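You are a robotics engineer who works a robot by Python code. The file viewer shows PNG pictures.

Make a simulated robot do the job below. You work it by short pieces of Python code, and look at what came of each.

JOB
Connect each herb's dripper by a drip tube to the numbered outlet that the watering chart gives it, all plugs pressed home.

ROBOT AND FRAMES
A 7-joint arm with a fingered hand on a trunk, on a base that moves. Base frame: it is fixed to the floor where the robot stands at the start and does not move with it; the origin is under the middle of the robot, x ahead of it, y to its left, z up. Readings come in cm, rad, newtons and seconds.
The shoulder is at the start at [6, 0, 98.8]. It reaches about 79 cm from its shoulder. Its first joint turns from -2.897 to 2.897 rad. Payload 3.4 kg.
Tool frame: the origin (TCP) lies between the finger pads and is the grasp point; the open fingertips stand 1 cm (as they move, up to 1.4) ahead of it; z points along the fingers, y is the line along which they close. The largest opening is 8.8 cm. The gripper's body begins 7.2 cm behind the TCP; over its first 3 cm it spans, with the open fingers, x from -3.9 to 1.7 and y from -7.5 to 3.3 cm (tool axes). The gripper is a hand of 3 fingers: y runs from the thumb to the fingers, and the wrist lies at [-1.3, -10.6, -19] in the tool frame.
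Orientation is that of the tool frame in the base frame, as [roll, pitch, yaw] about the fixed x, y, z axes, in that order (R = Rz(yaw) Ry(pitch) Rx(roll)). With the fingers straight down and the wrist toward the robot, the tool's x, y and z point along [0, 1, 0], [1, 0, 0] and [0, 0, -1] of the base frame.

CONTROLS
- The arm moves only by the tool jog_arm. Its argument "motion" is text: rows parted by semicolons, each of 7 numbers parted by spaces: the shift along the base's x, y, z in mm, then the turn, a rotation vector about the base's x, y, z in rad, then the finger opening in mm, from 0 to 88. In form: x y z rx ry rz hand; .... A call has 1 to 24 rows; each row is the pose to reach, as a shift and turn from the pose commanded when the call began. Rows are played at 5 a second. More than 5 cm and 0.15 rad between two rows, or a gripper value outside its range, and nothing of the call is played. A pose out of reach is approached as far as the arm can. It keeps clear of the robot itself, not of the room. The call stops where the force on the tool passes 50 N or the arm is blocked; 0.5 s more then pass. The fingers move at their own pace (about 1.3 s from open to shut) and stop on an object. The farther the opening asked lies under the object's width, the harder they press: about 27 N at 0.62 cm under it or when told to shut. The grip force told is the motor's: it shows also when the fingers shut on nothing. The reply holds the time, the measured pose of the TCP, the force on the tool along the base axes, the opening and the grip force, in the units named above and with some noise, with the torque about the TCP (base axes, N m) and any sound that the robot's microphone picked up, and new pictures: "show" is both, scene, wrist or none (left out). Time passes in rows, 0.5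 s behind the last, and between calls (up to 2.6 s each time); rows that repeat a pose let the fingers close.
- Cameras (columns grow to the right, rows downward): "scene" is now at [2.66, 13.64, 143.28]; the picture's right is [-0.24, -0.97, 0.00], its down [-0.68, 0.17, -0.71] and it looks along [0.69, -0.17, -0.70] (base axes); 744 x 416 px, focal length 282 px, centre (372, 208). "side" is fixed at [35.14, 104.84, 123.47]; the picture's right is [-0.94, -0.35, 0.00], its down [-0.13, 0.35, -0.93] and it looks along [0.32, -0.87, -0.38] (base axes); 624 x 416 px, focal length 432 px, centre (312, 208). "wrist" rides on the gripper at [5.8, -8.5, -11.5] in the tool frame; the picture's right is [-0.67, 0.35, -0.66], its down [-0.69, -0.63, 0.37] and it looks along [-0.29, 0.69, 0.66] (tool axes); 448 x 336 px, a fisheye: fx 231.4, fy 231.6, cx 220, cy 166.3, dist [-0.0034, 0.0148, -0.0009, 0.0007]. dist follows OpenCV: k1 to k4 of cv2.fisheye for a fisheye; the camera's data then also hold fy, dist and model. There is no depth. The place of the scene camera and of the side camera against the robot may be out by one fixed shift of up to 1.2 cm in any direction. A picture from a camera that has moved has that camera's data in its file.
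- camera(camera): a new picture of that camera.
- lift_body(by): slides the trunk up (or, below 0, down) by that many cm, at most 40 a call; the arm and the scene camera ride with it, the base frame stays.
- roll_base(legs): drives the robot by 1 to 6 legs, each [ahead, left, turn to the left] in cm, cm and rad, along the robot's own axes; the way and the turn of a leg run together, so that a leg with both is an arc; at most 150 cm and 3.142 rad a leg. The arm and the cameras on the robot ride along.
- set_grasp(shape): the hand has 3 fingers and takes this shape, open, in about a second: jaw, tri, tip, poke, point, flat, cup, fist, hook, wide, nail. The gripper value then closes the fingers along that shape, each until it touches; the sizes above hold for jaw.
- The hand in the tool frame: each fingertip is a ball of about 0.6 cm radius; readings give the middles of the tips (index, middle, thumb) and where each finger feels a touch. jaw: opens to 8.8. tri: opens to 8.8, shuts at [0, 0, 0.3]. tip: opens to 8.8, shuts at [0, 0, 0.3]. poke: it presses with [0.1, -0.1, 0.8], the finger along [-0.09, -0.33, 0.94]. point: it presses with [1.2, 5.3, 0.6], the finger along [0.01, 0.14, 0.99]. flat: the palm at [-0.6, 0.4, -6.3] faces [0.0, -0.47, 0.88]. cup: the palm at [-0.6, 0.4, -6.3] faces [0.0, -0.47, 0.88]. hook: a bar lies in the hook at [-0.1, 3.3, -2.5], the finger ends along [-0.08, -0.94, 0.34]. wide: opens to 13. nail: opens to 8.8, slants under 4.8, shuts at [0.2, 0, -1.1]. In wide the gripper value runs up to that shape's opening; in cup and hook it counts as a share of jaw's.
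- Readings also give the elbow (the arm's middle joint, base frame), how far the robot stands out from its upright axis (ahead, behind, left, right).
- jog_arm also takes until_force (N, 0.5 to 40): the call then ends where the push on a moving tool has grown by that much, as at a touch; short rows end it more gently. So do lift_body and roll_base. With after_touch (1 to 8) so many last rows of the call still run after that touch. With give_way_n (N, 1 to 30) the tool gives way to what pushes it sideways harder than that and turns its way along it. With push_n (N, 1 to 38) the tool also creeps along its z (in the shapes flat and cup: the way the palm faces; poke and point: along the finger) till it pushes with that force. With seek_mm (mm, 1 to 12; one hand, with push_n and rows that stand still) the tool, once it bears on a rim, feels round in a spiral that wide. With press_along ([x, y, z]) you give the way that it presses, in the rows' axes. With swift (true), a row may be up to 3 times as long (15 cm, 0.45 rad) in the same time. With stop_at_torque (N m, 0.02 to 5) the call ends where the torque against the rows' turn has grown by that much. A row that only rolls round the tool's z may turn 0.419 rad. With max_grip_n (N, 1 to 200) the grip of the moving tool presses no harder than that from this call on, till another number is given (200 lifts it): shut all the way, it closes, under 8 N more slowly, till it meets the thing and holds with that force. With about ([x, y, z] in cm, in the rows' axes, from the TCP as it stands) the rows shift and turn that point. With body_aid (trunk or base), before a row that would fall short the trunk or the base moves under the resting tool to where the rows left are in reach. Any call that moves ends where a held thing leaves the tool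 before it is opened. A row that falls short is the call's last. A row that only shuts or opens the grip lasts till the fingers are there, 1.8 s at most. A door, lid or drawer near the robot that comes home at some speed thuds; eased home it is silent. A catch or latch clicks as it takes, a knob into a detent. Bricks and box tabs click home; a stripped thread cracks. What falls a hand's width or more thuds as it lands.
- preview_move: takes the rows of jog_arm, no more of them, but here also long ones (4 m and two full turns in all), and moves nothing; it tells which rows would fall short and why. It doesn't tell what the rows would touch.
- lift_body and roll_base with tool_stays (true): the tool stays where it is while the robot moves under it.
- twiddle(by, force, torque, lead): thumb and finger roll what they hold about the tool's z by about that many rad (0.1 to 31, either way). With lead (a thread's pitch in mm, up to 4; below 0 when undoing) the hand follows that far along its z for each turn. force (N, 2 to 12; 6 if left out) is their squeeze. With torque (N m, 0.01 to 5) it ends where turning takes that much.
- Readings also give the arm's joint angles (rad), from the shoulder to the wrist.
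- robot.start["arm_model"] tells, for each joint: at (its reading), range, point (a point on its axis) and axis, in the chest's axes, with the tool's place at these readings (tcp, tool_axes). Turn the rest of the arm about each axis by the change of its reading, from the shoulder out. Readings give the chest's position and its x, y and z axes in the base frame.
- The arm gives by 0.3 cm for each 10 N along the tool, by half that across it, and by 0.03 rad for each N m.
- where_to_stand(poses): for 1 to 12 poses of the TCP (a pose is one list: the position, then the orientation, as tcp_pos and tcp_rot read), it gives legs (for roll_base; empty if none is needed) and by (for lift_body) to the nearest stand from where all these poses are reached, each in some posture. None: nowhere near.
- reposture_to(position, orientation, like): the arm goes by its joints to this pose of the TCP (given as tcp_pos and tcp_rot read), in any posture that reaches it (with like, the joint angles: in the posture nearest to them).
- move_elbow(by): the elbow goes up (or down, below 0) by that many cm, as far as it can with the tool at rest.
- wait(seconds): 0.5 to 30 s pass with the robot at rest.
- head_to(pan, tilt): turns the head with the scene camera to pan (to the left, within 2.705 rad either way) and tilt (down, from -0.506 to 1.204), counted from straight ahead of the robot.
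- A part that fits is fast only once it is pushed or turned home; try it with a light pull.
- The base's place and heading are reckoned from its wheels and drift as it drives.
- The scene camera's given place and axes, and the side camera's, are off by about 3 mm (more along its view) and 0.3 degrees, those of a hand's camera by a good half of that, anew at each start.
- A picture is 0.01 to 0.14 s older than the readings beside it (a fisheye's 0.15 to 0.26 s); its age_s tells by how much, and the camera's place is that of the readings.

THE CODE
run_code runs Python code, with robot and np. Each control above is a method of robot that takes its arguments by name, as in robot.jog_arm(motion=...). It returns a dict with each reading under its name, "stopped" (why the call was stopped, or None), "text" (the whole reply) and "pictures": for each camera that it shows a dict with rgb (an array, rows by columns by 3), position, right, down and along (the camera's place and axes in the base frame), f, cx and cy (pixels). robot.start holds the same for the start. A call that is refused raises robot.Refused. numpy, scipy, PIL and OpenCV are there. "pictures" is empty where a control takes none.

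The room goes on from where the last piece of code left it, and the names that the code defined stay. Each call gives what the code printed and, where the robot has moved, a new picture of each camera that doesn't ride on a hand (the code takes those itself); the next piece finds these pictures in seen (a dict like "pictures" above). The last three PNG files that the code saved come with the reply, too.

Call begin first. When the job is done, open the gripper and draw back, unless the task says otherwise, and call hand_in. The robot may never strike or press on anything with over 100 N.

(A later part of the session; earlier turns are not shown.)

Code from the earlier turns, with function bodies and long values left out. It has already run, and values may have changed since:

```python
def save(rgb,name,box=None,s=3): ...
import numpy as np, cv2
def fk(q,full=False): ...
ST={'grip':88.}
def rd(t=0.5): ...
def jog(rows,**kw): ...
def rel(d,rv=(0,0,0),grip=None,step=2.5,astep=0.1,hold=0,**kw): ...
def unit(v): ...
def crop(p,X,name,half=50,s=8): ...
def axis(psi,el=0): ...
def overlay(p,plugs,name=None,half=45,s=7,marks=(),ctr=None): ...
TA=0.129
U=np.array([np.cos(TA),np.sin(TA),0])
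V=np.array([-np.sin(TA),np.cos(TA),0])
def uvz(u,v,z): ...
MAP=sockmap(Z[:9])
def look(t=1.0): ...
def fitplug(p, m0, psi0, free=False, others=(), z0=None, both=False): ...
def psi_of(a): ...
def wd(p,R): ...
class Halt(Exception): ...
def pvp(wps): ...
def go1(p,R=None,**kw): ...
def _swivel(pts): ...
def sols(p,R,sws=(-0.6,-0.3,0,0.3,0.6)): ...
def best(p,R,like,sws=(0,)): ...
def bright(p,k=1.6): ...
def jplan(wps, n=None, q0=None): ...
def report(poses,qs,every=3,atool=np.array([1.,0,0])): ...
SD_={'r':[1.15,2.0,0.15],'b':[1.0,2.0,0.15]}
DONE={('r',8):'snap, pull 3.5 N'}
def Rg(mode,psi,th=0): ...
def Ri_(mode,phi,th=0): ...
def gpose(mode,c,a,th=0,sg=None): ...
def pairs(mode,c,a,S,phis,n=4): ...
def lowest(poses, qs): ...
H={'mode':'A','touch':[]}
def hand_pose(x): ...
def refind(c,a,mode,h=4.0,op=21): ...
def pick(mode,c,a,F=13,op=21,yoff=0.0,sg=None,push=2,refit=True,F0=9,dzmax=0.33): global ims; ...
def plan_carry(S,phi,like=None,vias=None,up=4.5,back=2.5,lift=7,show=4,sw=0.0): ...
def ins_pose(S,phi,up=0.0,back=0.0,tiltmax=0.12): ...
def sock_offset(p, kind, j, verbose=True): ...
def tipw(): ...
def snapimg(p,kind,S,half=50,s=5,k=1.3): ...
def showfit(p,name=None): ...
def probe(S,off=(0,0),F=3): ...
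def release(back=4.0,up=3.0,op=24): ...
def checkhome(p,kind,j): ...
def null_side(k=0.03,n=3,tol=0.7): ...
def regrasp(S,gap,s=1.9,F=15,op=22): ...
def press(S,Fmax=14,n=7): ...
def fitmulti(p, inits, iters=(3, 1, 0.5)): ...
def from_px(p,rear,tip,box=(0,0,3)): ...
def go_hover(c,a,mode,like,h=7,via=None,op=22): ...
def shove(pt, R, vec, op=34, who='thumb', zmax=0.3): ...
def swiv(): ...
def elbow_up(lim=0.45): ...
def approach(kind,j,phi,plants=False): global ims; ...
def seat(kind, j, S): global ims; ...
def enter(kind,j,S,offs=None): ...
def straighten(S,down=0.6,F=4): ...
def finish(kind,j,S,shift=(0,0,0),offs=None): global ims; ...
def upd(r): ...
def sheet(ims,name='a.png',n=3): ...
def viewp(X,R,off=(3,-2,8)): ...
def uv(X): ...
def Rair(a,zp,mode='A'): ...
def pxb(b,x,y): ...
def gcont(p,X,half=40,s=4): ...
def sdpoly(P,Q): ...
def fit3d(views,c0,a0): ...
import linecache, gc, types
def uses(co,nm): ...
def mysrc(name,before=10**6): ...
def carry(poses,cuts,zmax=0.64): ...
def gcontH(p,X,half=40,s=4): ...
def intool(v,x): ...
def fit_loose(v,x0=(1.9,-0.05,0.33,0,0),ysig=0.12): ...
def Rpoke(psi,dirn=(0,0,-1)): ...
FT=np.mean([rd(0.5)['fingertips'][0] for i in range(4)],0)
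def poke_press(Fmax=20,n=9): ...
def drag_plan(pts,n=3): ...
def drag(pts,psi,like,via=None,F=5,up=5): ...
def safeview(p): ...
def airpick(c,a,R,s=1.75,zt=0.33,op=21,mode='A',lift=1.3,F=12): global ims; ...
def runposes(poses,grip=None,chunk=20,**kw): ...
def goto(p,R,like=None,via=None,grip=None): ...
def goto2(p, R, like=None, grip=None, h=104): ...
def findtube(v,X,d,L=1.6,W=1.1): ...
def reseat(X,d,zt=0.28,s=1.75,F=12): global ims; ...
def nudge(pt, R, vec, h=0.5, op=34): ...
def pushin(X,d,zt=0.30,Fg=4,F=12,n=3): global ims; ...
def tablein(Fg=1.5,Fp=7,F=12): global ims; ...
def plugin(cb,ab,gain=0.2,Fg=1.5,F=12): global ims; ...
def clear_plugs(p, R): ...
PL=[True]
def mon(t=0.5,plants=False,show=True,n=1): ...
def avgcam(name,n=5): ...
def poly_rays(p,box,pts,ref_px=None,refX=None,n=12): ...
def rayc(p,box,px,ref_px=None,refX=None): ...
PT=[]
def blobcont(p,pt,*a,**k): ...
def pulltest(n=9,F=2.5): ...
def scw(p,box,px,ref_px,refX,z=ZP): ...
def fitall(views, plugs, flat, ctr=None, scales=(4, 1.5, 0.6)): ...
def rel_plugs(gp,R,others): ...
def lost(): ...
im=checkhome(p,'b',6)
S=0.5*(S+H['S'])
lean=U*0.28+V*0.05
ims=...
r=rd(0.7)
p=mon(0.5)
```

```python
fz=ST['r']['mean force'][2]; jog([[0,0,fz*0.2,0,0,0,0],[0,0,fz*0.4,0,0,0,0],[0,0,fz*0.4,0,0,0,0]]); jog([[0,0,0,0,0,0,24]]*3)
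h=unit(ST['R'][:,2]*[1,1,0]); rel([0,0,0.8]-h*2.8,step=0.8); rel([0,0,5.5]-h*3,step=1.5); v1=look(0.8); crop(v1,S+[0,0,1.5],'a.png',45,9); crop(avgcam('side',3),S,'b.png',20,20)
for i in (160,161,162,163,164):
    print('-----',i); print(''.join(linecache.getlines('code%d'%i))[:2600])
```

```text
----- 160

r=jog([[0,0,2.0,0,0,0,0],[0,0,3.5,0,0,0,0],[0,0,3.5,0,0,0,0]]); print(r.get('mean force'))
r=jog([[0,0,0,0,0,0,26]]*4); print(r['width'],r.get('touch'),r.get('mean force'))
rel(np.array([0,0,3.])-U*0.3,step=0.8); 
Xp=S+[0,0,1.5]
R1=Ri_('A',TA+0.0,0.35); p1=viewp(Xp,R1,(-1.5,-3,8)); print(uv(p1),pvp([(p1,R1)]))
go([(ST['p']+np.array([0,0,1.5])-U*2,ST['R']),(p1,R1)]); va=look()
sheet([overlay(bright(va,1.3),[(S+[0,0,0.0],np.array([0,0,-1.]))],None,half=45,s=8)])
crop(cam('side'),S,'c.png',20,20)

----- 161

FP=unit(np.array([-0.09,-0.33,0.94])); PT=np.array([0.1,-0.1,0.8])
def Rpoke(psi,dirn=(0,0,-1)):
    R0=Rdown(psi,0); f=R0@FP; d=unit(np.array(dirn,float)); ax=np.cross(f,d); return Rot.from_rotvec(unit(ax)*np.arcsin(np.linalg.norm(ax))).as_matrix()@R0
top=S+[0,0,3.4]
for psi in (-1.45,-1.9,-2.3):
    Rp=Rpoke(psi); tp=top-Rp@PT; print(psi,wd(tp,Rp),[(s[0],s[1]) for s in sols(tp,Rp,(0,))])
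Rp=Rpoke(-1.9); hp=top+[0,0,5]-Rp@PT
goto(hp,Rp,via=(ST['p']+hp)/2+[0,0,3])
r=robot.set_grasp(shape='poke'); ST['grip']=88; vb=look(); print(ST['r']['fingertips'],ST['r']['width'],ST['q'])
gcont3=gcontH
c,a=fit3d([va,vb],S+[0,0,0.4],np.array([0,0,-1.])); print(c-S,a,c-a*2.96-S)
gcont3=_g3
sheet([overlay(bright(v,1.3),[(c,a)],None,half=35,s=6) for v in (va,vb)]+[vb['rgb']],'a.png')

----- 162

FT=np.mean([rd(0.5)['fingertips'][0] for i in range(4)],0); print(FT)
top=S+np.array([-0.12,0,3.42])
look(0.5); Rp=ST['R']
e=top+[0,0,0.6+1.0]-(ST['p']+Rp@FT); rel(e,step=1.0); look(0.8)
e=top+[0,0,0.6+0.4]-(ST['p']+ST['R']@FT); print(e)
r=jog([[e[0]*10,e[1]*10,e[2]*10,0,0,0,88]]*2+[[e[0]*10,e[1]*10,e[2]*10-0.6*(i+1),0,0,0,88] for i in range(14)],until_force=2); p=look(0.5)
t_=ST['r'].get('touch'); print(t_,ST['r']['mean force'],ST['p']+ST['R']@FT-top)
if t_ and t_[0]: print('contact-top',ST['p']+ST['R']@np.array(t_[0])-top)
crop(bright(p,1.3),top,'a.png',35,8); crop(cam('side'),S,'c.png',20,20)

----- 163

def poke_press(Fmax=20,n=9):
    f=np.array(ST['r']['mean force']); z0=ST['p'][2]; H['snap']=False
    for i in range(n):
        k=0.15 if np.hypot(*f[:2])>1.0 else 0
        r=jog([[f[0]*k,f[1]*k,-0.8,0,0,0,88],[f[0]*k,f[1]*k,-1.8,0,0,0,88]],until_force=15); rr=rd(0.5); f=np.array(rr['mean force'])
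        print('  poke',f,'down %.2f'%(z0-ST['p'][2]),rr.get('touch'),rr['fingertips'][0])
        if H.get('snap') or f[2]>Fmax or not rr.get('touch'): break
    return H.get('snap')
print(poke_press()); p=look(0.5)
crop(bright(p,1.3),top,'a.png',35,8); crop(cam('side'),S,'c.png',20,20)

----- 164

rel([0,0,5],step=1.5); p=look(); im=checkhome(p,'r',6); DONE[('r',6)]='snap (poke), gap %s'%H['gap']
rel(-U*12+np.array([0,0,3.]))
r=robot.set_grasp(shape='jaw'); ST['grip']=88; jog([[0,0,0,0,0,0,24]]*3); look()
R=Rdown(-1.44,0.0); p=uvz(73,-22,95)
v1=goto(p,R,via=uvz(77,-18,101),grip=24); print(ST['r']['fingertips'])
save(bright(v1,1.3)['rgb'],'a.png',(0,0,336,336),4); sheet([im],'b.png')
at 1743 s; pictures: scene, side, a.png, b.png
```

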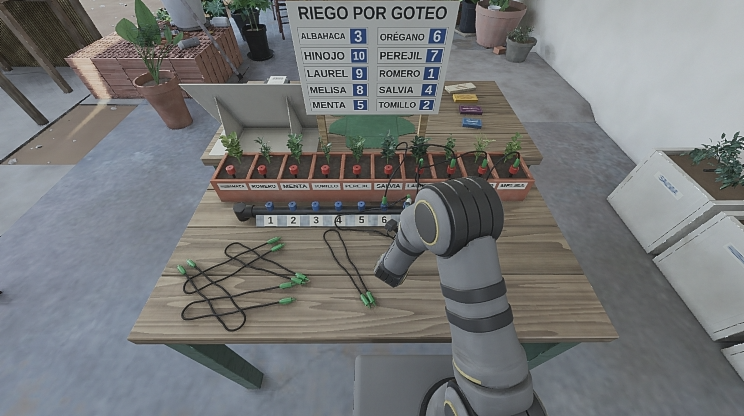

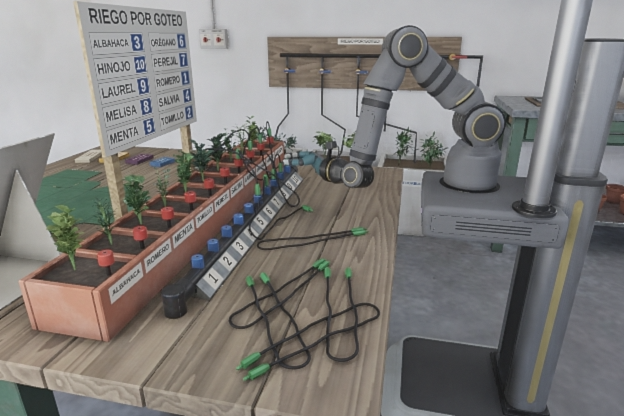

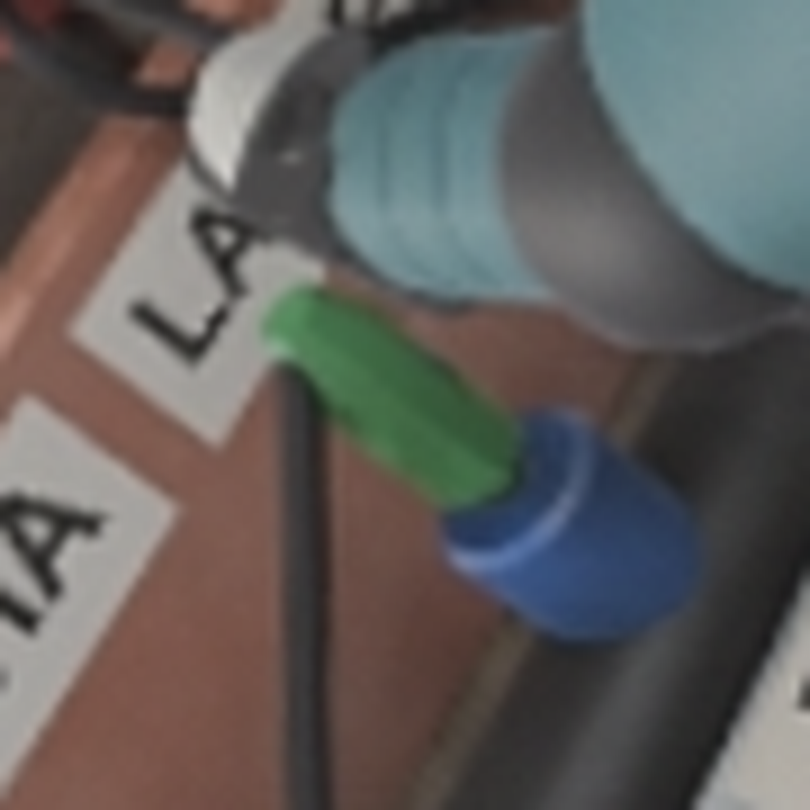

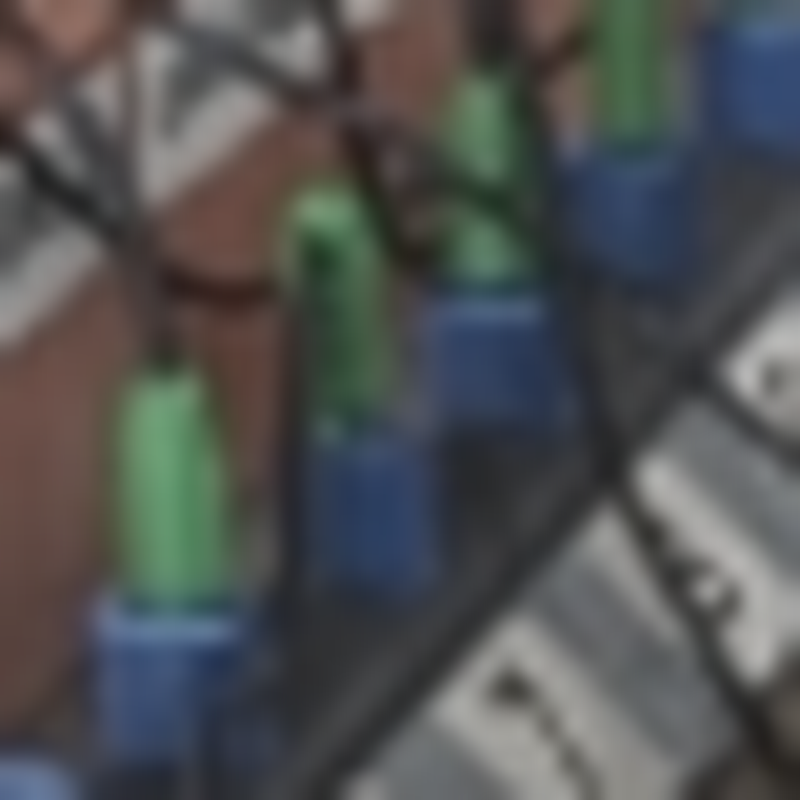

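```python
top=S+[0,0,3.3]
try:
    for psi in (-1.45,-1.9,-2.3):
        Rp=Rpoke(psi); tp=top-Rp@PT; print(psi,round(wd(tp,Rp),1),[(s[0][4:],s[1]) for s in sols(tp,Rp,(0,))])
    Rp=Rpoke(-1.9); hp=top+[0,0,5]-Rp@PT-U*1.0
    goto(hp,Rp,via=(ST['p']+hp)/2+[0,0,3]-U*1)
    r=robot.set_grasp(shape='poke'); ST['grip']=88; vb=look(); print(ST['r']['fingertips'],ST['q'])
    Sv=MAP['b'][6]+(sock_offset(v1,'b',6)+sock_offset(vb,'b',6))/2
    c,a=fit3d([v1,vb],Sv+[0,0,0.3],np.array([0,0,-1.])); print(uv(c-Sv),uv(a),uv(c-a*2.96-Sv))
    sheet([overlay(bright(v,1.3),[(c,a)],None,half=35,s=6) for v in (v1,vb)]+[vb['rgb']],'a.png')
except Halt as e: print('HALT',e)
```

```text
Traceback (most recent call last):
  File "code253", line 4, in <module>
    Rp=Rpoke(psi); tp=top-Rp@PT; print(psi,round(wd(tp,Rp),1),[(s[0][4:],s[1]) for s in sols(tp,Rp,(0,))])
                          ~~^~~
ValueError: matmul: Input operand 1 has a mismatch in its core dimension 0, with gufunc signature (n?,k),(k,m?)->(n?,m?) (size 8 is different from 3)
at 1743 s; pictures: none, as the robot has not moved
```

```python
PT=np.array([0.1,-0.1,0.8])
import types,dis
used={}
def gl(code):
    s={i.argval for i in dis.get_instructions(code) if i.opname=='LOAD_GLOBAL'}
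    for k in code.co_consts:
        if isinstance(k,types.CodeType): s|=gl(k)
    return s
G_=globals()
for n_,f_ in list(G_.items()):
    if isinstance(f_,types.FunctionType) and f_.__globals__ is G_:
        for g_ in gl(f_.__code__):
            if g_ in G_ and not callable(G_[g_]) and not isinstance(G_[g_],types.ModuleType): used.setdefault(g_,[]).append(n_)
for k_,v_ in used.items():
    x_=G_[k_]; print(k_,type(x_).__name__,getattr(x_,'shape',''),v_[:4])
```

```text
U ndarray (3,) ['uv', 'uvz', 'jpath_check', 'lowest']
V ndarray (3,) ['uv', 'uvz']
AX ndarray (7, 3) ['fk']
T0R ndarray (3, 3) ['fk']
T0p ndarray (3,) ['fk']
AP ndarray (7, 3) ['fk', 'shoulder', 'arm4']
Q0 ndarray (7,) ['fk']
QR ndarray (7, 2) ['ik', 'follow', 'margin', 'arm4']
H dict  ['upd', 'tipw', 'note_touch', 'hand_pose']
HEARD list  ['upd']
robot Robot <function Robot.__getattr__.<locals>.call at 0x7f1d0ab594e0> ['rd', 'brief', 'jog', 'cam']
ST dict  ['brief', 'jog', 'rel', 'goto']
CR ndarray (3, 3) ['look']
CC ndarray (6,) ['look']
CT ndarray (3,) ['look']
_an ndarray (20,) ['plug_polys']
PD dict  ['plug_polys', 'rel_state', 'fit_hand', 'regrasp']
ZP float  ['fitplug', 'sc2w', 'fitmulti', 'shove']
WT ndarray (3,) ['wd', 'sols']
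SG float  ['grasp_pose']
PL list  ['mon']
_R00 ndarray (3, 3) ['wrist3']
HP ndarray (8, 3) ['jpath_check', 'report', 'lowest']
EXC list  ['blobcont']
GN ndarray (3,) ['gposeN']
c_t ndarray (3,) ['pickB', 'rel_state']
a_t ndarray (3,) ['pickB', 'rel_state']
TA float64 () ['register', 'pairs', 'ins_pose']
XM ndarray (9,) ['register']
_ring ndarray (32, 3) ['sock_poly']
SD_ dict  ['fit_socket', 'ov2', 'sock_offset']
MAP dict  ['rel_state', 'lowest', 'sock_offset', 'checkhome']
ims list  ['rel_state', 'pick', 'approach', 'pick2']
SGM dict  ['gpose']
THMIN float  ['ins_pose']
DONE dict  ['sock_offset', 'seat', 'clear_plugs']
FP ndarray (3,) ['Rpoke']
ZT float  ['drag_plan', 'drag', 'nudge']
FT ndarray (3,) ['drag_plan', 'drag']
at 1743 s; pictures: none, as the robot has not moved
```

```python
top=S+[0,0,3.3]
try:
    for psi in (-1.45,-1.9,-2.3):
        Rp=Rpoke(psi); tp=top-Rp@PT; print(psi,round(wd(tp,Rp),1),[(s[0][4:],s[1]) for s in sols(tp,Rp,(0,))])
    Rp=Rpoke(-1.9); hp=top+[0,0,5]-Rp@PT-U*1.0
    goto(hp,Rp,via=(ST['p']+hp)/2+[0,0,3]-U*1)
    r=robot.set_grasp(shape='poke'); ST['grip']=88; vb=look(); print(ST['r']['fingertips'],ST['q'])
    Sv=MAP['b'][6]+(sock_offset(v1,'b',6)+sock_offset(vb,'b',6))/2
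    c,a=fit3d([v1,vb],Sv+[0,0,0.3],np.array([0,0,-1.])); print(uv(c-Sv),uv(a),uv(c-a*2.96-Sv))
    sheet([overlay(bright(v,1.3),[(c,a)],None,half=35,s=6) for v in (v1,vb)]+[vb['rgb']],'a.png')
except Halt as e: print('HALT',e)
```

```text
-1.45 37.4 [(array([-0.07, -0.32,  0.16]), 0)]
-1.9 38.8 [(array([-1.9 ,  0.54,  2.43]), 0), (array([ 1.24, -0.54, -0.71]), 0)]
-2.3 43.5 [(array([-1.38,  0.88,  2.25]), 0), (array([ 1.76, -0.88, -0.89]), 0)]
goto q [-0.25  0.38 -0.    1.94  1.44 -0.51 -0.94] 0 0.62
travel rows 24 clear 4.3 end [84.98  1.26 93.22]
[[0.16, 0.07, 0.39], [-0.83, -0.3, -3.87], [0.5, -0.23, -3.37]] [-0.16  0.39  0.09  1.94  1.45 -0.53 -0.97]
   offset [-0.04  0.12 -0.09] holes [] outlines ['b6'] 0.27
   offset [-0.07  0.13  0.04] holes ['r4', 'r5'] outlines ['b5', 'b6', 'r4', 'r5'] 0.16
fit3d shift [-0.05  0.07  0.2  -0.05  0.   -0.67] med res 0.56
[-0.04  0.07  0.5 ] [-0.05  0.03 -1.  ] [ 0.09 -0.01  3.46]
at 1753 s; pictures: scene, side, a.png
```

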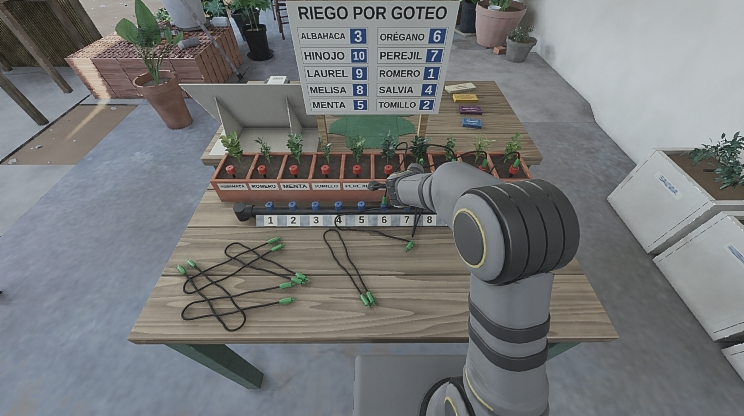

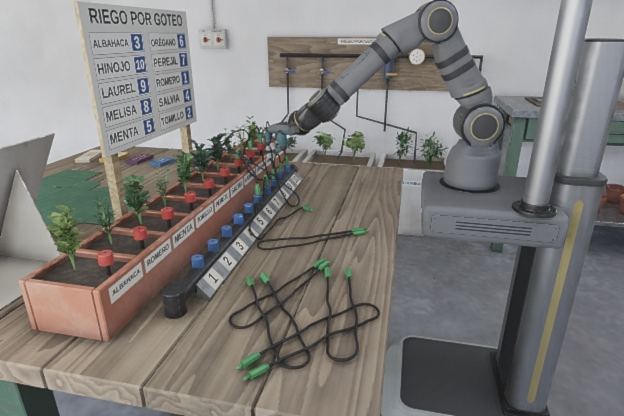

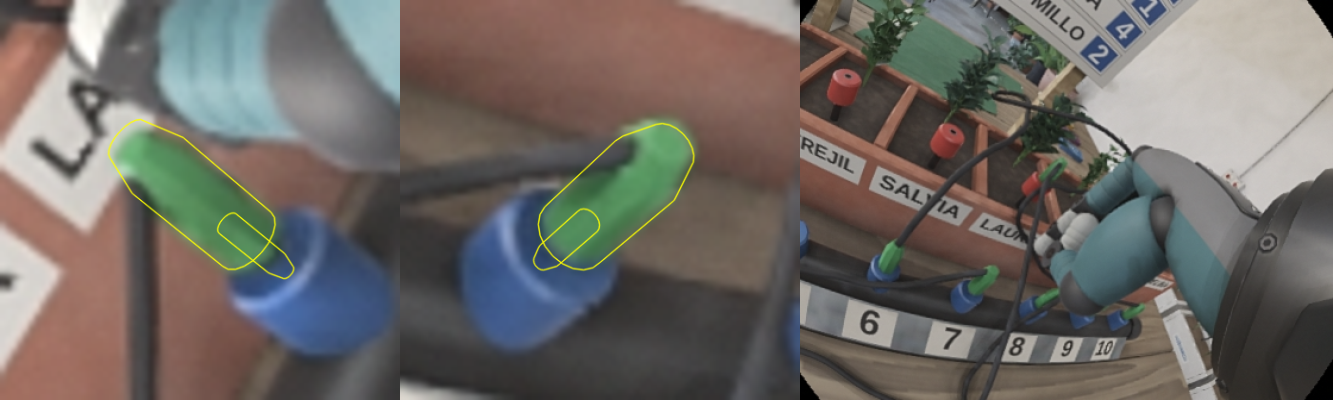

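```python
top=Sv+U*0.15+[0,0,3.38]; S=Sv
look(0.5); Rp=ST['R']
e=top+[0,0,0.6+1.0]-(ST['p']+Rp@FT); rel(e,step=1.0); look(0.8)
e=top+[0,0,0.6+0.4]-(ST['p']+ST['R']@FT); print(e)
r=jog([[e[0]*10,e[1]*10,e[2]*10,0,0,0,88]]*2+[[e[0]*10,e[1]*10,e[2]*10-0.6*(i+1),0,0,0,88] for i in range(14)],until_force=2); p=look(0.5)
t_=ST['r'].get('touch'); dd=uv(ST['p']+ST['R']@FT-top); print(t_,ST['r']['mean force'],dd)
crop(avgcam('side',3),S,'b.png',20,20)
if t_ and np.hypot(*dd[:2])<0.22 and dd[2]>0.35: print(poke_press(Fmax=21,n=10))
p=look(0.5); crop(bright(p,1.3),top,'a.png',35,8); crop(avgcam('side',3),S,'c.png',20,20)
```

```text
[-0.07  0.17 -0.49]
[[0.05, 0.07, 0.74], None, None] [-0.01, 0.21, 1.56] [-0.1   0.14  0.54]
  poke [0.06 0.19 4.63] down -0.04 [[0.05, 0.1, 0.78], None, None] [0.18, -0.03, 0.21]
  poke [-0.25 -0.13  6.88] down 0.08 [[0.01, 0.27, 0.89], None, None] [0.18, 0.11, 0.37]
  poke [ 0.3  -0.36  8.36] down 0.13 [[-0.11, 0.06, 0.76], None, None] [0.18, 0.02, 0.15]
  poke [-0.99  0.64  9.29] down 0.29 [[0.16, 0.22, 0.68], None, None] [0.1, 0.16, 0.25]
  poke [-1.61  0.83 11.01] down 0.24 [[0.03, 0.31, 0.69], None, None] [0.11, 0.29, 0.25]
   ** heard snap 1767.9
  poke [-0.51  0.53 10.07] down 0.37 [[0.15, 0.32, 0.72], None, None] [0.15, 0.39, 0.27]
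True
at 1769 s; pictures: scene, side, b.png, a.png, c.png
```

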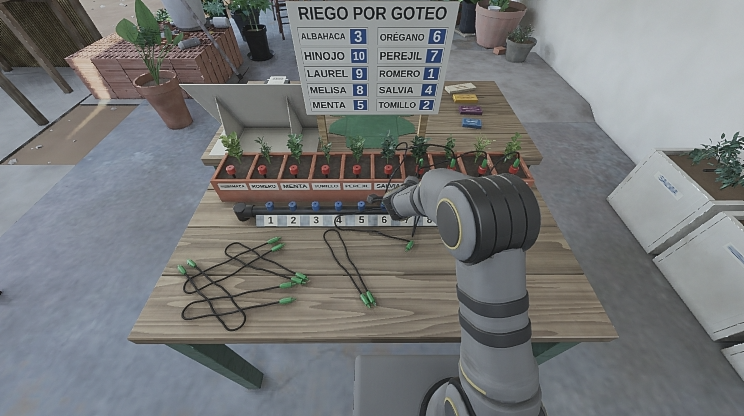

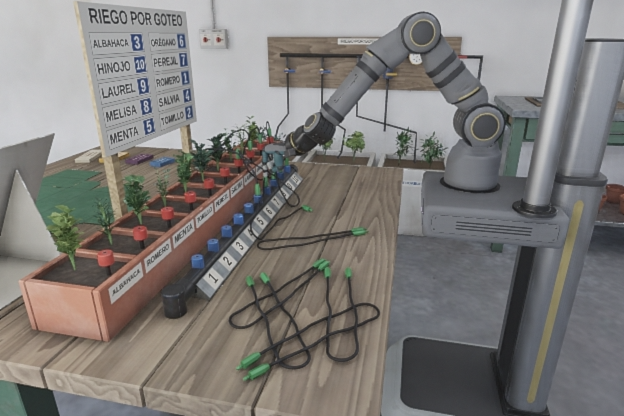

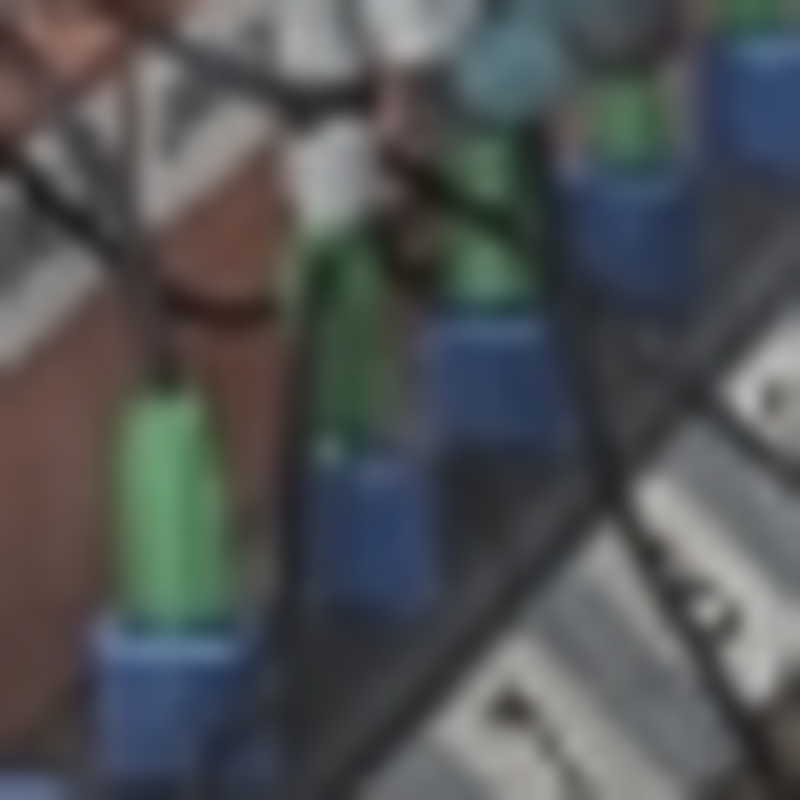

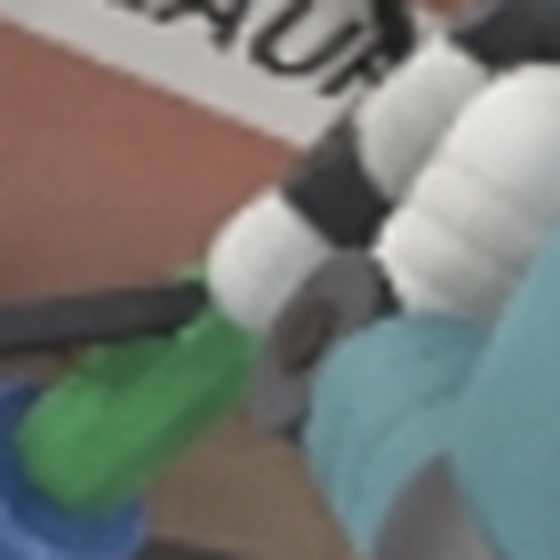

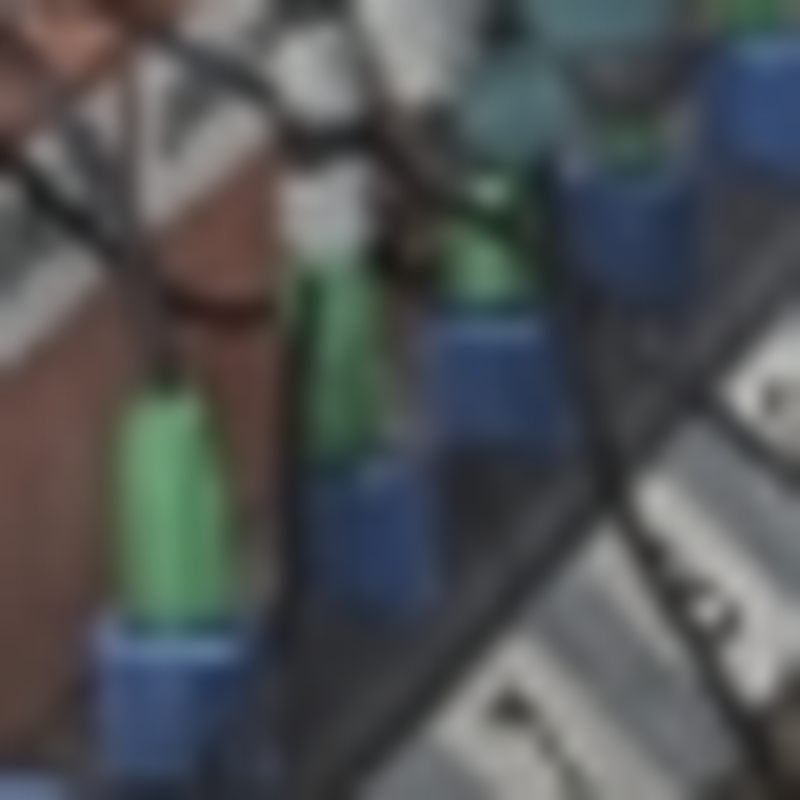

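```python
try:
    rel([0,0,5],step=1.5); p=look(); im=checkhome(p,'b',6); DONE[('b',6)]='snap (poke), gap %s'%H['gap']
    rel(-U*12+np.array([0,0,3.]))
    r=robot.set_grasp(shape='jaw'); ST['grip']=88; jog([[0,0,0,0,0,0,24]]*3); v1=look(); print(ST['r']['fingertips'],uv(ST['p']))
    go1(uvz(66,-16,93)); v1=look(0.8)
except Halt as e: print('HALT',e)
save(bright(v1,1.3)['rgb'],'a.png',(0,0,336,336),3); sheet([im],'b.png')
```

```text
gap of b 6 = 0.22
[[0.46, 1.81, 0.28], [-0.86, 1.81, 0.34], [-0.02, -1.84, 0.23]] [73.43 -8.95 95.26]
{'stopped': None, 'tcp_pos': [70.65, -3.97, 94.11], 'tcp_rot': [2.813, -0.09, 1.26], 'wrist_force': [0.7, 0.2, 0.3], 'moment': [0.01, 0.02, 0.02], 'width': 2.42, 'grip_force': 0.1, 'joint angles': [-0.171, -0.136, 0.073, 2.56, 1.285, -0.518, -0.749]} {'out of reach, approached as far as the arm can': 'row 3 (row 3: joint 4 at its end (1 is at the shoulder); short by 0.7 cm and 0.0 rad)', "joints allow a turn about the tool's z of": [5.411, 0.0], 'mean force': [0.7, 0.2, 0.3]}
HALT short [-3.19 -3.83 -1.11] 0.00
at 1778 s; pictures: scene, side, a.png, b.png
```

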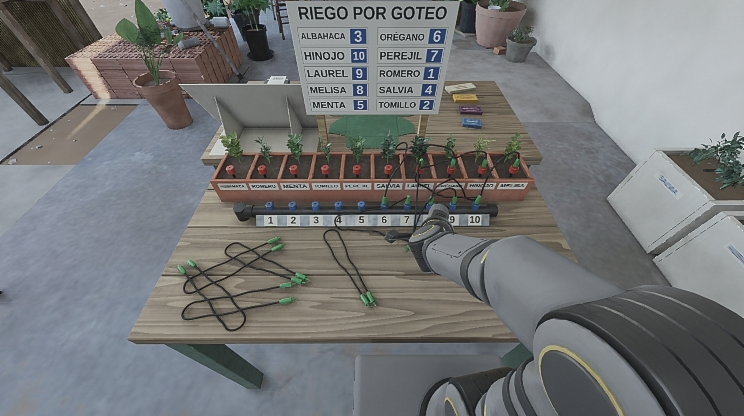

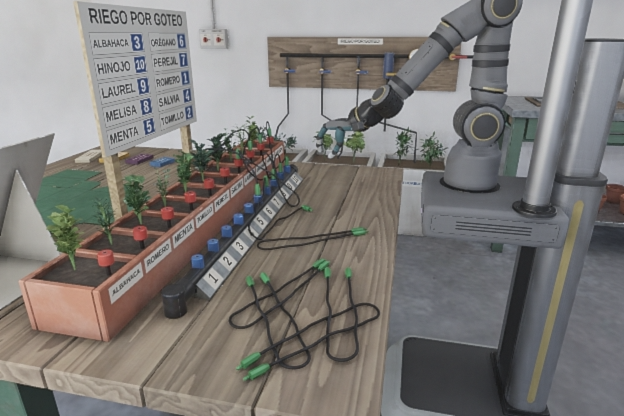

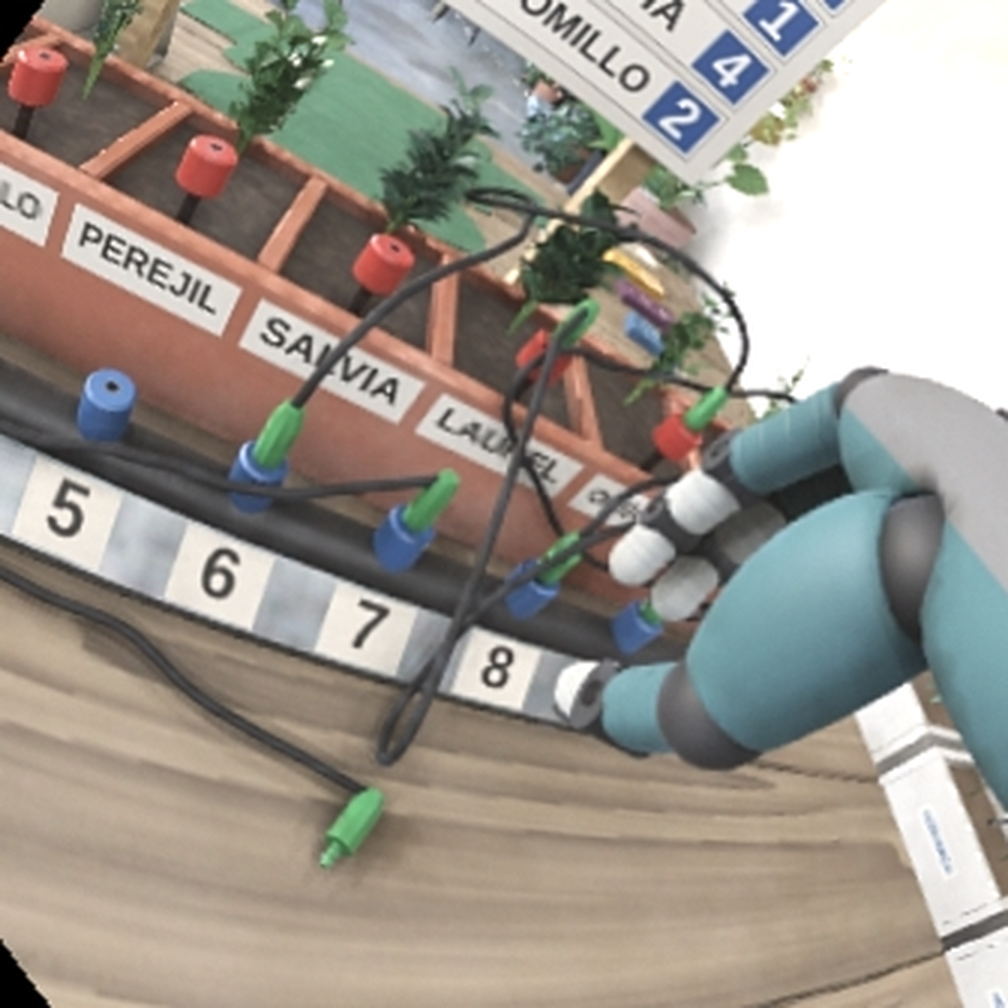

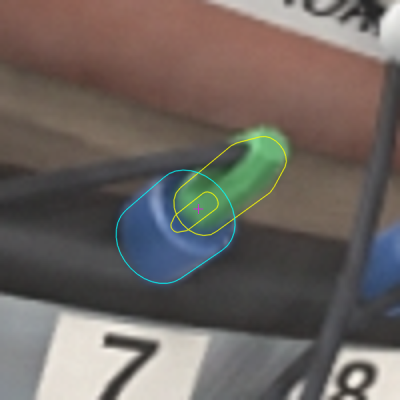

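```python
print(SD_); print(mysrc('Rins')); print(mysrc('elbow_up'))
c,a=from_px(v1,(372,795),(325,866),(0,0,3)); print(uv(c),psi_of(a))
out=pairs('A',c,a,MAP['r'][4],[0.1,0.3,-0.1])
for f in (-0.2,0,0.1,0.2,0.3,0.45):
    R=Ri_('A',TA+f,0.0); print(f,clear_plugs(MAP['r'][4]+[0,0,1.7],R))
```

```text
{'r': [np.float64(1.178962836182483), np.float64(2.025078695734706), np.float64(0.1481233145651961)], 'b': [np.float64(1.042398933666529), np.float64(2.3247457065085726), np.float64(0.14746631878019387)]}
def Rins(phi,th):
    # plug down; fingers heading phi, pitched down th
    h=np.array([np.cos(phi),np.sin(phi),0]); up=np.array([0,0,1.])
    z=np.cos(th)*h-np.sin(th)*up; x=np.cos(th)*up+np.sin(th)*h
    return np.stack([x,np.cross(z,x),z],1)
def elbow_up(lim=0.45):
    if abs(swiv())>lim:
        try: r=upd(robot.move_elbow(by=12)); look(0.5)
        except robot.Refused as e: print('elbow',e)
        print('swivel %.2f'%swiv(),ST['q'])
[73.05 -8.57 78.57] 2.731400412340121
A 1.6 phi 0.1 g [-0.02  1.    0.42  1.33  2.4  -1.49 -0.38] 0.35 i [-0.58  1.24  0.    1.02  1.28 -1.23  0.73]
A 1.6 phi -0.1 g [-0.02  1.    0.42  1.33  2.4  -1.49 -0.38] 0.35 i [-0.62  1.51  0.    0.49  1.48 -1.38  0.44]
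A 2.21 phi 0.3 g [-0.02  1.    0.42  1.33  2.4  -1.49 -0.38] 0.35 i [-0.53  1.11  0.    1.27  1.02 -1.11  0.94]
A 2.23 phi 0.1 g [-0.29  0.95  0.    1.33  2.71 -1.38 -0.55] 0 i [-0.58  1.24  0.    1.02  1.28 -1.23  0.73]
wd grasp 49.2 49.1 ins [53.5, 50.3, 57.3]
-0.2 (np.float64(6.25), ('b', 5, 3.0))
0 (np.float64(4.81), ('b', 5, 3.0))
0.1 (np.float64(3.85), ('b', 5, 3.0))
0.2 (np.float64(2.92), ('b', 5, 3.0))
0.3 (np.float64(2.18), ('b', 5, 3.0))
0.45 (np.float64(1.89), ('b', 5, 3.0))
at 1778 s; pictures: none, as the robot has not moved
```

```python
try:
    rel(U*5+[0,0,1.5]); print(ST['q'])
    R=Rg('A',psi_of(a)); hp=c+a*1.5+[0,0,8]
    v=goto(hp,R,like=[2.6,-1.4,-0.5],via=uvz(74,-10,95),grip=21); v=look(0.7); print(ST['q'],swiv())
    c,a,e,fr=fitplug(v,c-a*1.5,psi_of(a)); print(uv(c),psi_of(a),e,fr)
    c,a=refind(c,a,'A')
    gp,R=gpose('A',c,a); print('cam',uv(gp+R@np.array([5.8,-8.5,-11.5])),clear_plugs(gp,R))
except Halt as e: print('HALT',e)
```

```text
[-0.15 -0.    0.05  2.36  1.37 -0.48 -0.89]
goto q [-0.34  0.71 -0.    1.48  2.74 -1.48 -0.55] 0 0.12
travel rows 14 clear 11.1 end [72.17  1.04 86.57]
[-0.21  0.72  0.19  1.48  2.64 -1.51 -0.48] 0.12326814143500067
[73.3  -8.69 78.57] 2.682523425893427 0.20438122398005126 0.9391304347826087
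refind [73.78  0.37 78.57] 2.681 0.23 0.93
cam [84.09 -5.72 90.37] (np.float64(4.45), ('b', 5, 3.0))
at 1788 s; pictures: scene, side, b.png
```

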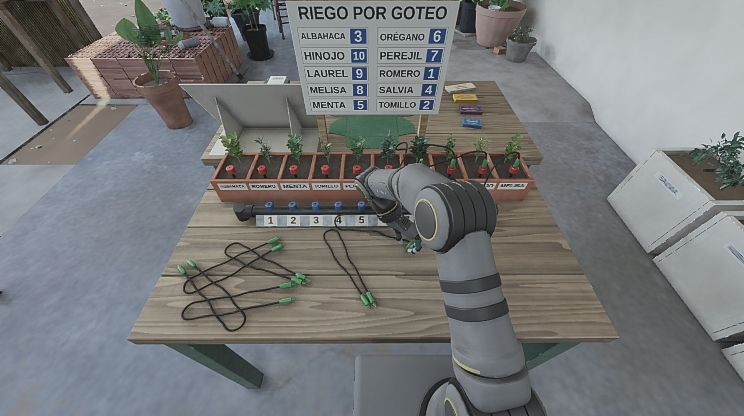

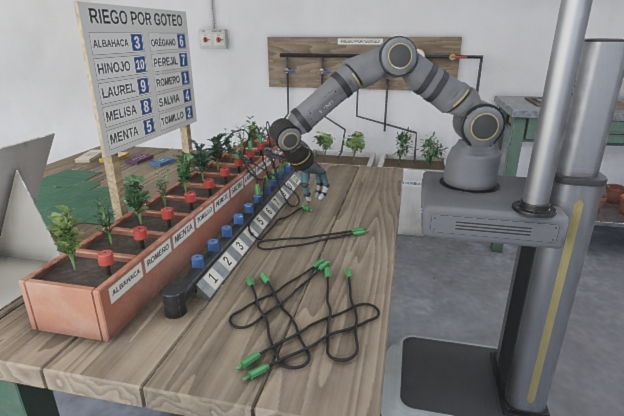

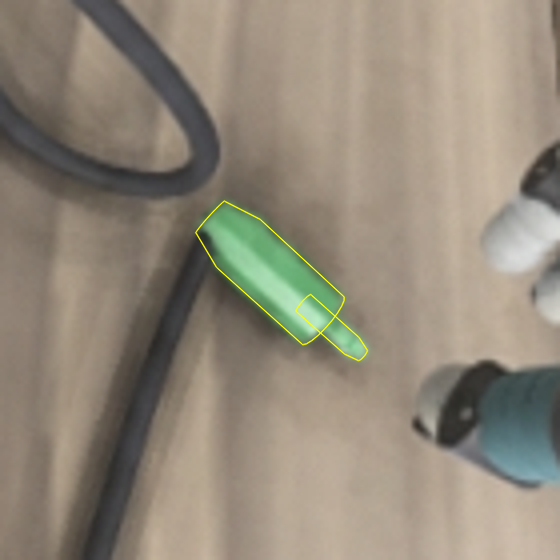

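```python
try: c,a=pick2('A',c,a,op=21,lean=0,post=0,F=9,F0=9)
except Halt as e: print('HALT',e)
sheet(ims+[showfit(ST['w'])],'a.png')
```

```text
fit [-0.06  0.14  0.  ] -0.02 0.34 0.62
down dz 0.10 tool [-1.54  0.22  0.39] [-1.  0. -0.] [0.07, -0.8, 1.4] [None, None, [0.3, -1.88, 1.02]] [[0.83, 1.72, 0.93], None, [0.3, -2.05, 0.95]]
shut 0.81 9.1 [[0.55, 0.53, 0.36], [-0.94, 0.38, 0.22], [-0.04, -0.81, 0.16]] None
t 1797 w 0.81 g 9.0 x [ 1.51 -0.18  0.4   0.03  0.03  0.28] tip [-2.59 -0.25  0.32] (0.16, 58, np.float64(-0.18), np.float64(0.02)) 
t 1799 w 0.66 g 9.3 x [ 1.59 -0.14  0.5   0.05  0.09  0.27] tip [-2.66 -0.26  0.25] (0.24, 62, np.float64(-0.13), np.float64(0.06))
at 1799 s; pictures: scene, side, a.png
```

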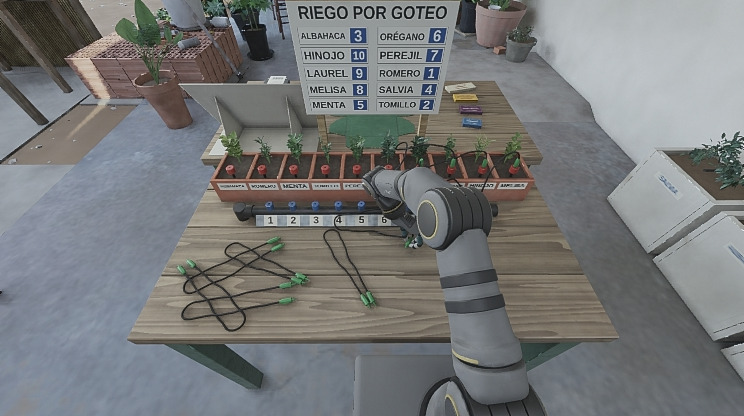

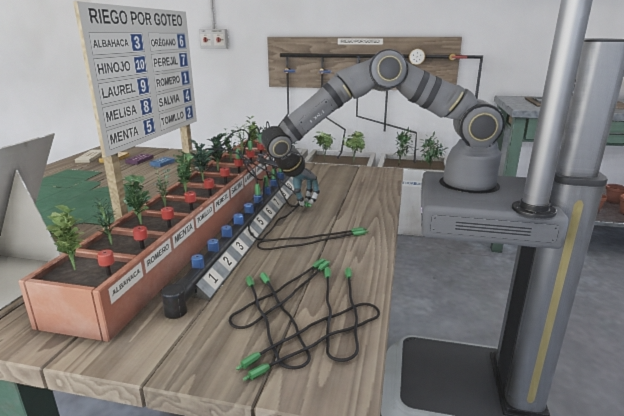

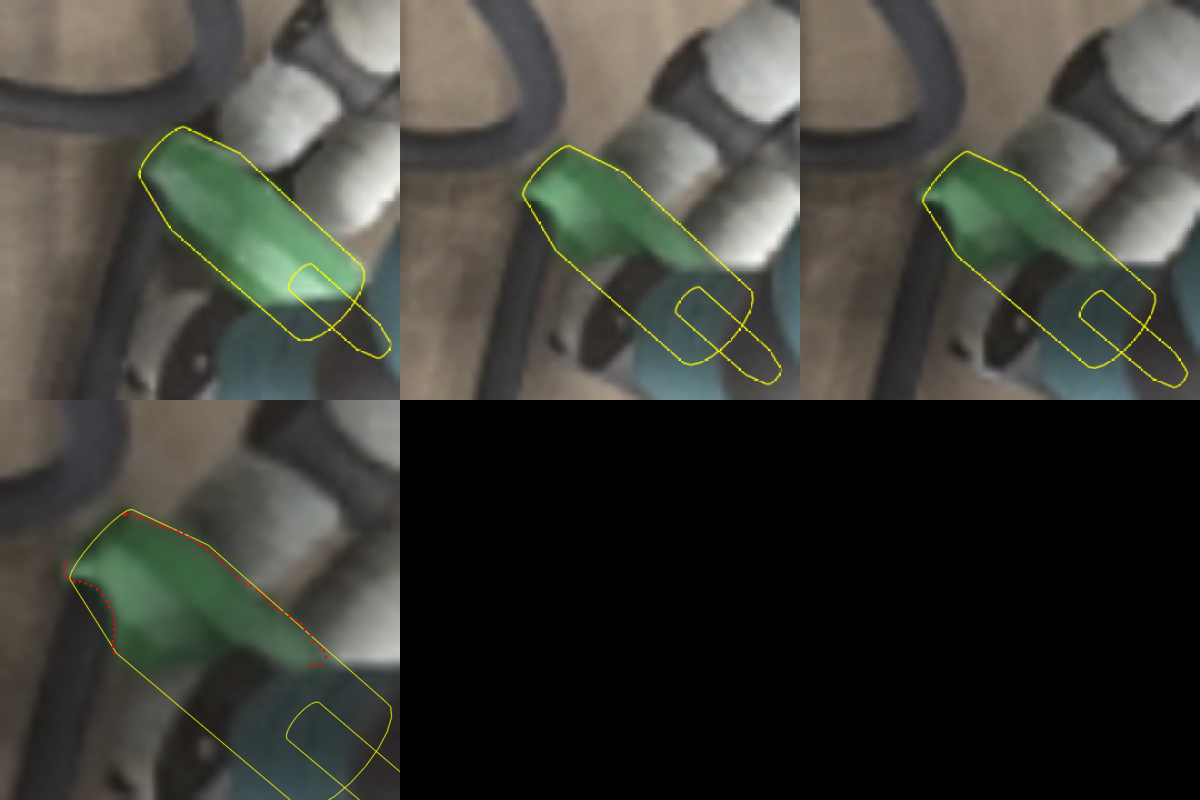

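```python
def edge_pose(kind,S,phi,pitch=0.8,stand=0.0,xc=0.0):
    R=Ri_('A',TA+phi,pitch); h=axis(TA+phi); r_,_,rho=SD_[kind]
    E=S-h*(r_-rho)-np.array([0,0,rho])-R[:,2]*rho
    g=np.array([xc,H['x'][1],H['x'][2]+H['x'][4]*xc])
    return E-R[:,2]*(0.58+stand)-R@g,R
def plan_to(tp,R,like,vias,lift=4,show=4):
    w0=ST['q'][4:]; sw0=_swivel(fk(ST['q'],True)[2]); qi=best(tp,R,like,(0.0,)); w1=qi[4:]; n=len(vias)+1
    wps=[(ST['p']+[0,0,lift],w0,sw0)]+[(v_,w0+(w1-w0)*(i+1)/n,sw0*(1-(i+1)/n)) for i,v_ in enumerate(vias)]+[(tp,w1,0.0)]
    poses,qs=jplan(wps); poses[-1]=(tp,R); report(poses,qs,show,H['a']); print('clear',lowest(poses[4:-3],qs[4:-3]))
    n=len(poses); print(pvp([poses[i] for i in (3,n//4+2,n//2+1,3*n//4,-1)]),n); return poses
S=MAP['r'][4]+0.0
for phi in (0.1,0.3,0.5):
    for pitch in (0.5,0.8):
        tp,R=edge_pose('r',S,phi,pitch); print(phi,pitch,round(wd(tp,R),1),uv(tp+R@H['tip']),[s[0][4:] for s in sols(tp,R,(0,))])
```

```text
0.1 0.5 51.7 [92.09  5.9  88.49] [array([-1.43,  1.05, -2.97]), array([ 1.71, -1.05,  0.18])]
0.1 0.8 54.5 [91.63  5.86 89.21] [array([-1.06,  1.12,  2.77]), array([ 2.08, -1.12, -0.37])]
0.3 0.5 48.4 [92.19  5.28 88.49] [array([-1.67,  0.84, -2.84]), array([ 1.47, -0.84,  0.31])]
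0.3 0.8 51.5 [91.75  5.14 89.21] [array([-1.18,  0.87,  2.79]), array([ 1.96, -0.87, -0.36])]
0.5 0.5 46.0 [92.41  4.69 88.49] [array([-1.98,  0.66, -2.66]), array([ 1.16, -0.66,  0.48])]
0.5 0.8 49.1 [92.01  4.47 89.21] [array([-1.32,  0.63,  2.79]), array([ 1.82, -0.63, -0.36])]
at 1799 s; pictures: none, as the robot has not moved
```

```python
ims=[]
tp,R=edge_pose('r',S,0.3,0.7,2.5); print(uv(tp))
poses=plan_to(tp,R,[1.8,-0.85,-0.15],[uvz(76,-2,90),uvz(83,4,96)],lift=4)
try:
    carry(poses,[4,9]); PL[0]=True; p=mon(0.6); d=sock_offset(p,'r',4)
except Halt as e: print('HALT',e)
sheet(ims,'a.png'); save(ST['w']['rgb'],'b.png',None,2.2)
```

```text
[91.58  4.82 92.76]
0 [75.36 -0.14 82.29] plug [-0.87  0.48  0.07] low 81.3 [-0.1   0.9   0.28  1.34  2.55 -1.5  -0.43]
4 [75.53  4.31 87.69] plug [-0.96  0.24 -0.14] low 86.7 [-0.24  0.67  0.28  1.55  2.39 -1.36 -0.36]
8 [77.74  9.59 92.  ] plug [-0.92  0.   -0.38] low 91.1 [-0.39  0.55  0.23  1.64  2.21 -1.2  -0.28]
12 [81.89 14.14 96.  ] plug [-0.81 -0.12 -0.58] low 95.3 [-0.5   0.54  0.14  1.6   2.04 -1.05 -0.21]
16 [88.62 15.62 93.41] plug [-0.7  -0.23 -0.68] low 92.7 [-0.53  0.74  0.02  1.44  1.83 -0.88 -0.12]
17 [90.3  16.   92.76] plug [-0.67 -0.25 -0.7 ] low 92.1 [-0.52  0.79 -0.    1.39  1.78 -0.83 -0.1 ]
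clear 3.6
every row is in reach 18
t 1800 w 0.60 g 8.8 x [ 1.49 -0.14  0.5   0.04  0.06  0.12] tip [-2.56 -0.25  0.33] (0.16, 58, np.float64(-0.13), np.float64(0.04)) 
t 1804 w 0.71 g 8.9 x [ 1.41 -0.13  0.47  0.05 -0.01  0.19] tip [-2.48 -0.26  0.49] (0.14, 61, np.float64(-0.13), np.float64(0.05)) 
t 1806 w 0.73 g 8.7 x [ 1.44 -0.12  0.48  0.03  0.03  0.09] tip [-2.52 -0.19  0.41] (0.11, 61, np.float64(-0.11), np.float64(0.03)) 
t 1807 w 0.73 g 9.2 x [ 1.5  -0.12  0.51  0.03 -0.01 -0.01] tip [-2.58 -0.18  0.54] (0.18, 61, np.float64(-0.1), np.float64(0.03)) 
   offset [-0.13  0.26 -0.07] holes ['b4', 'r5', 'r4', 'r3'] outlines ['b4', 'r3', 'r4', 'r5'] 0.18
at 1807 s; pictures: scene, side, a.png, b.png
```

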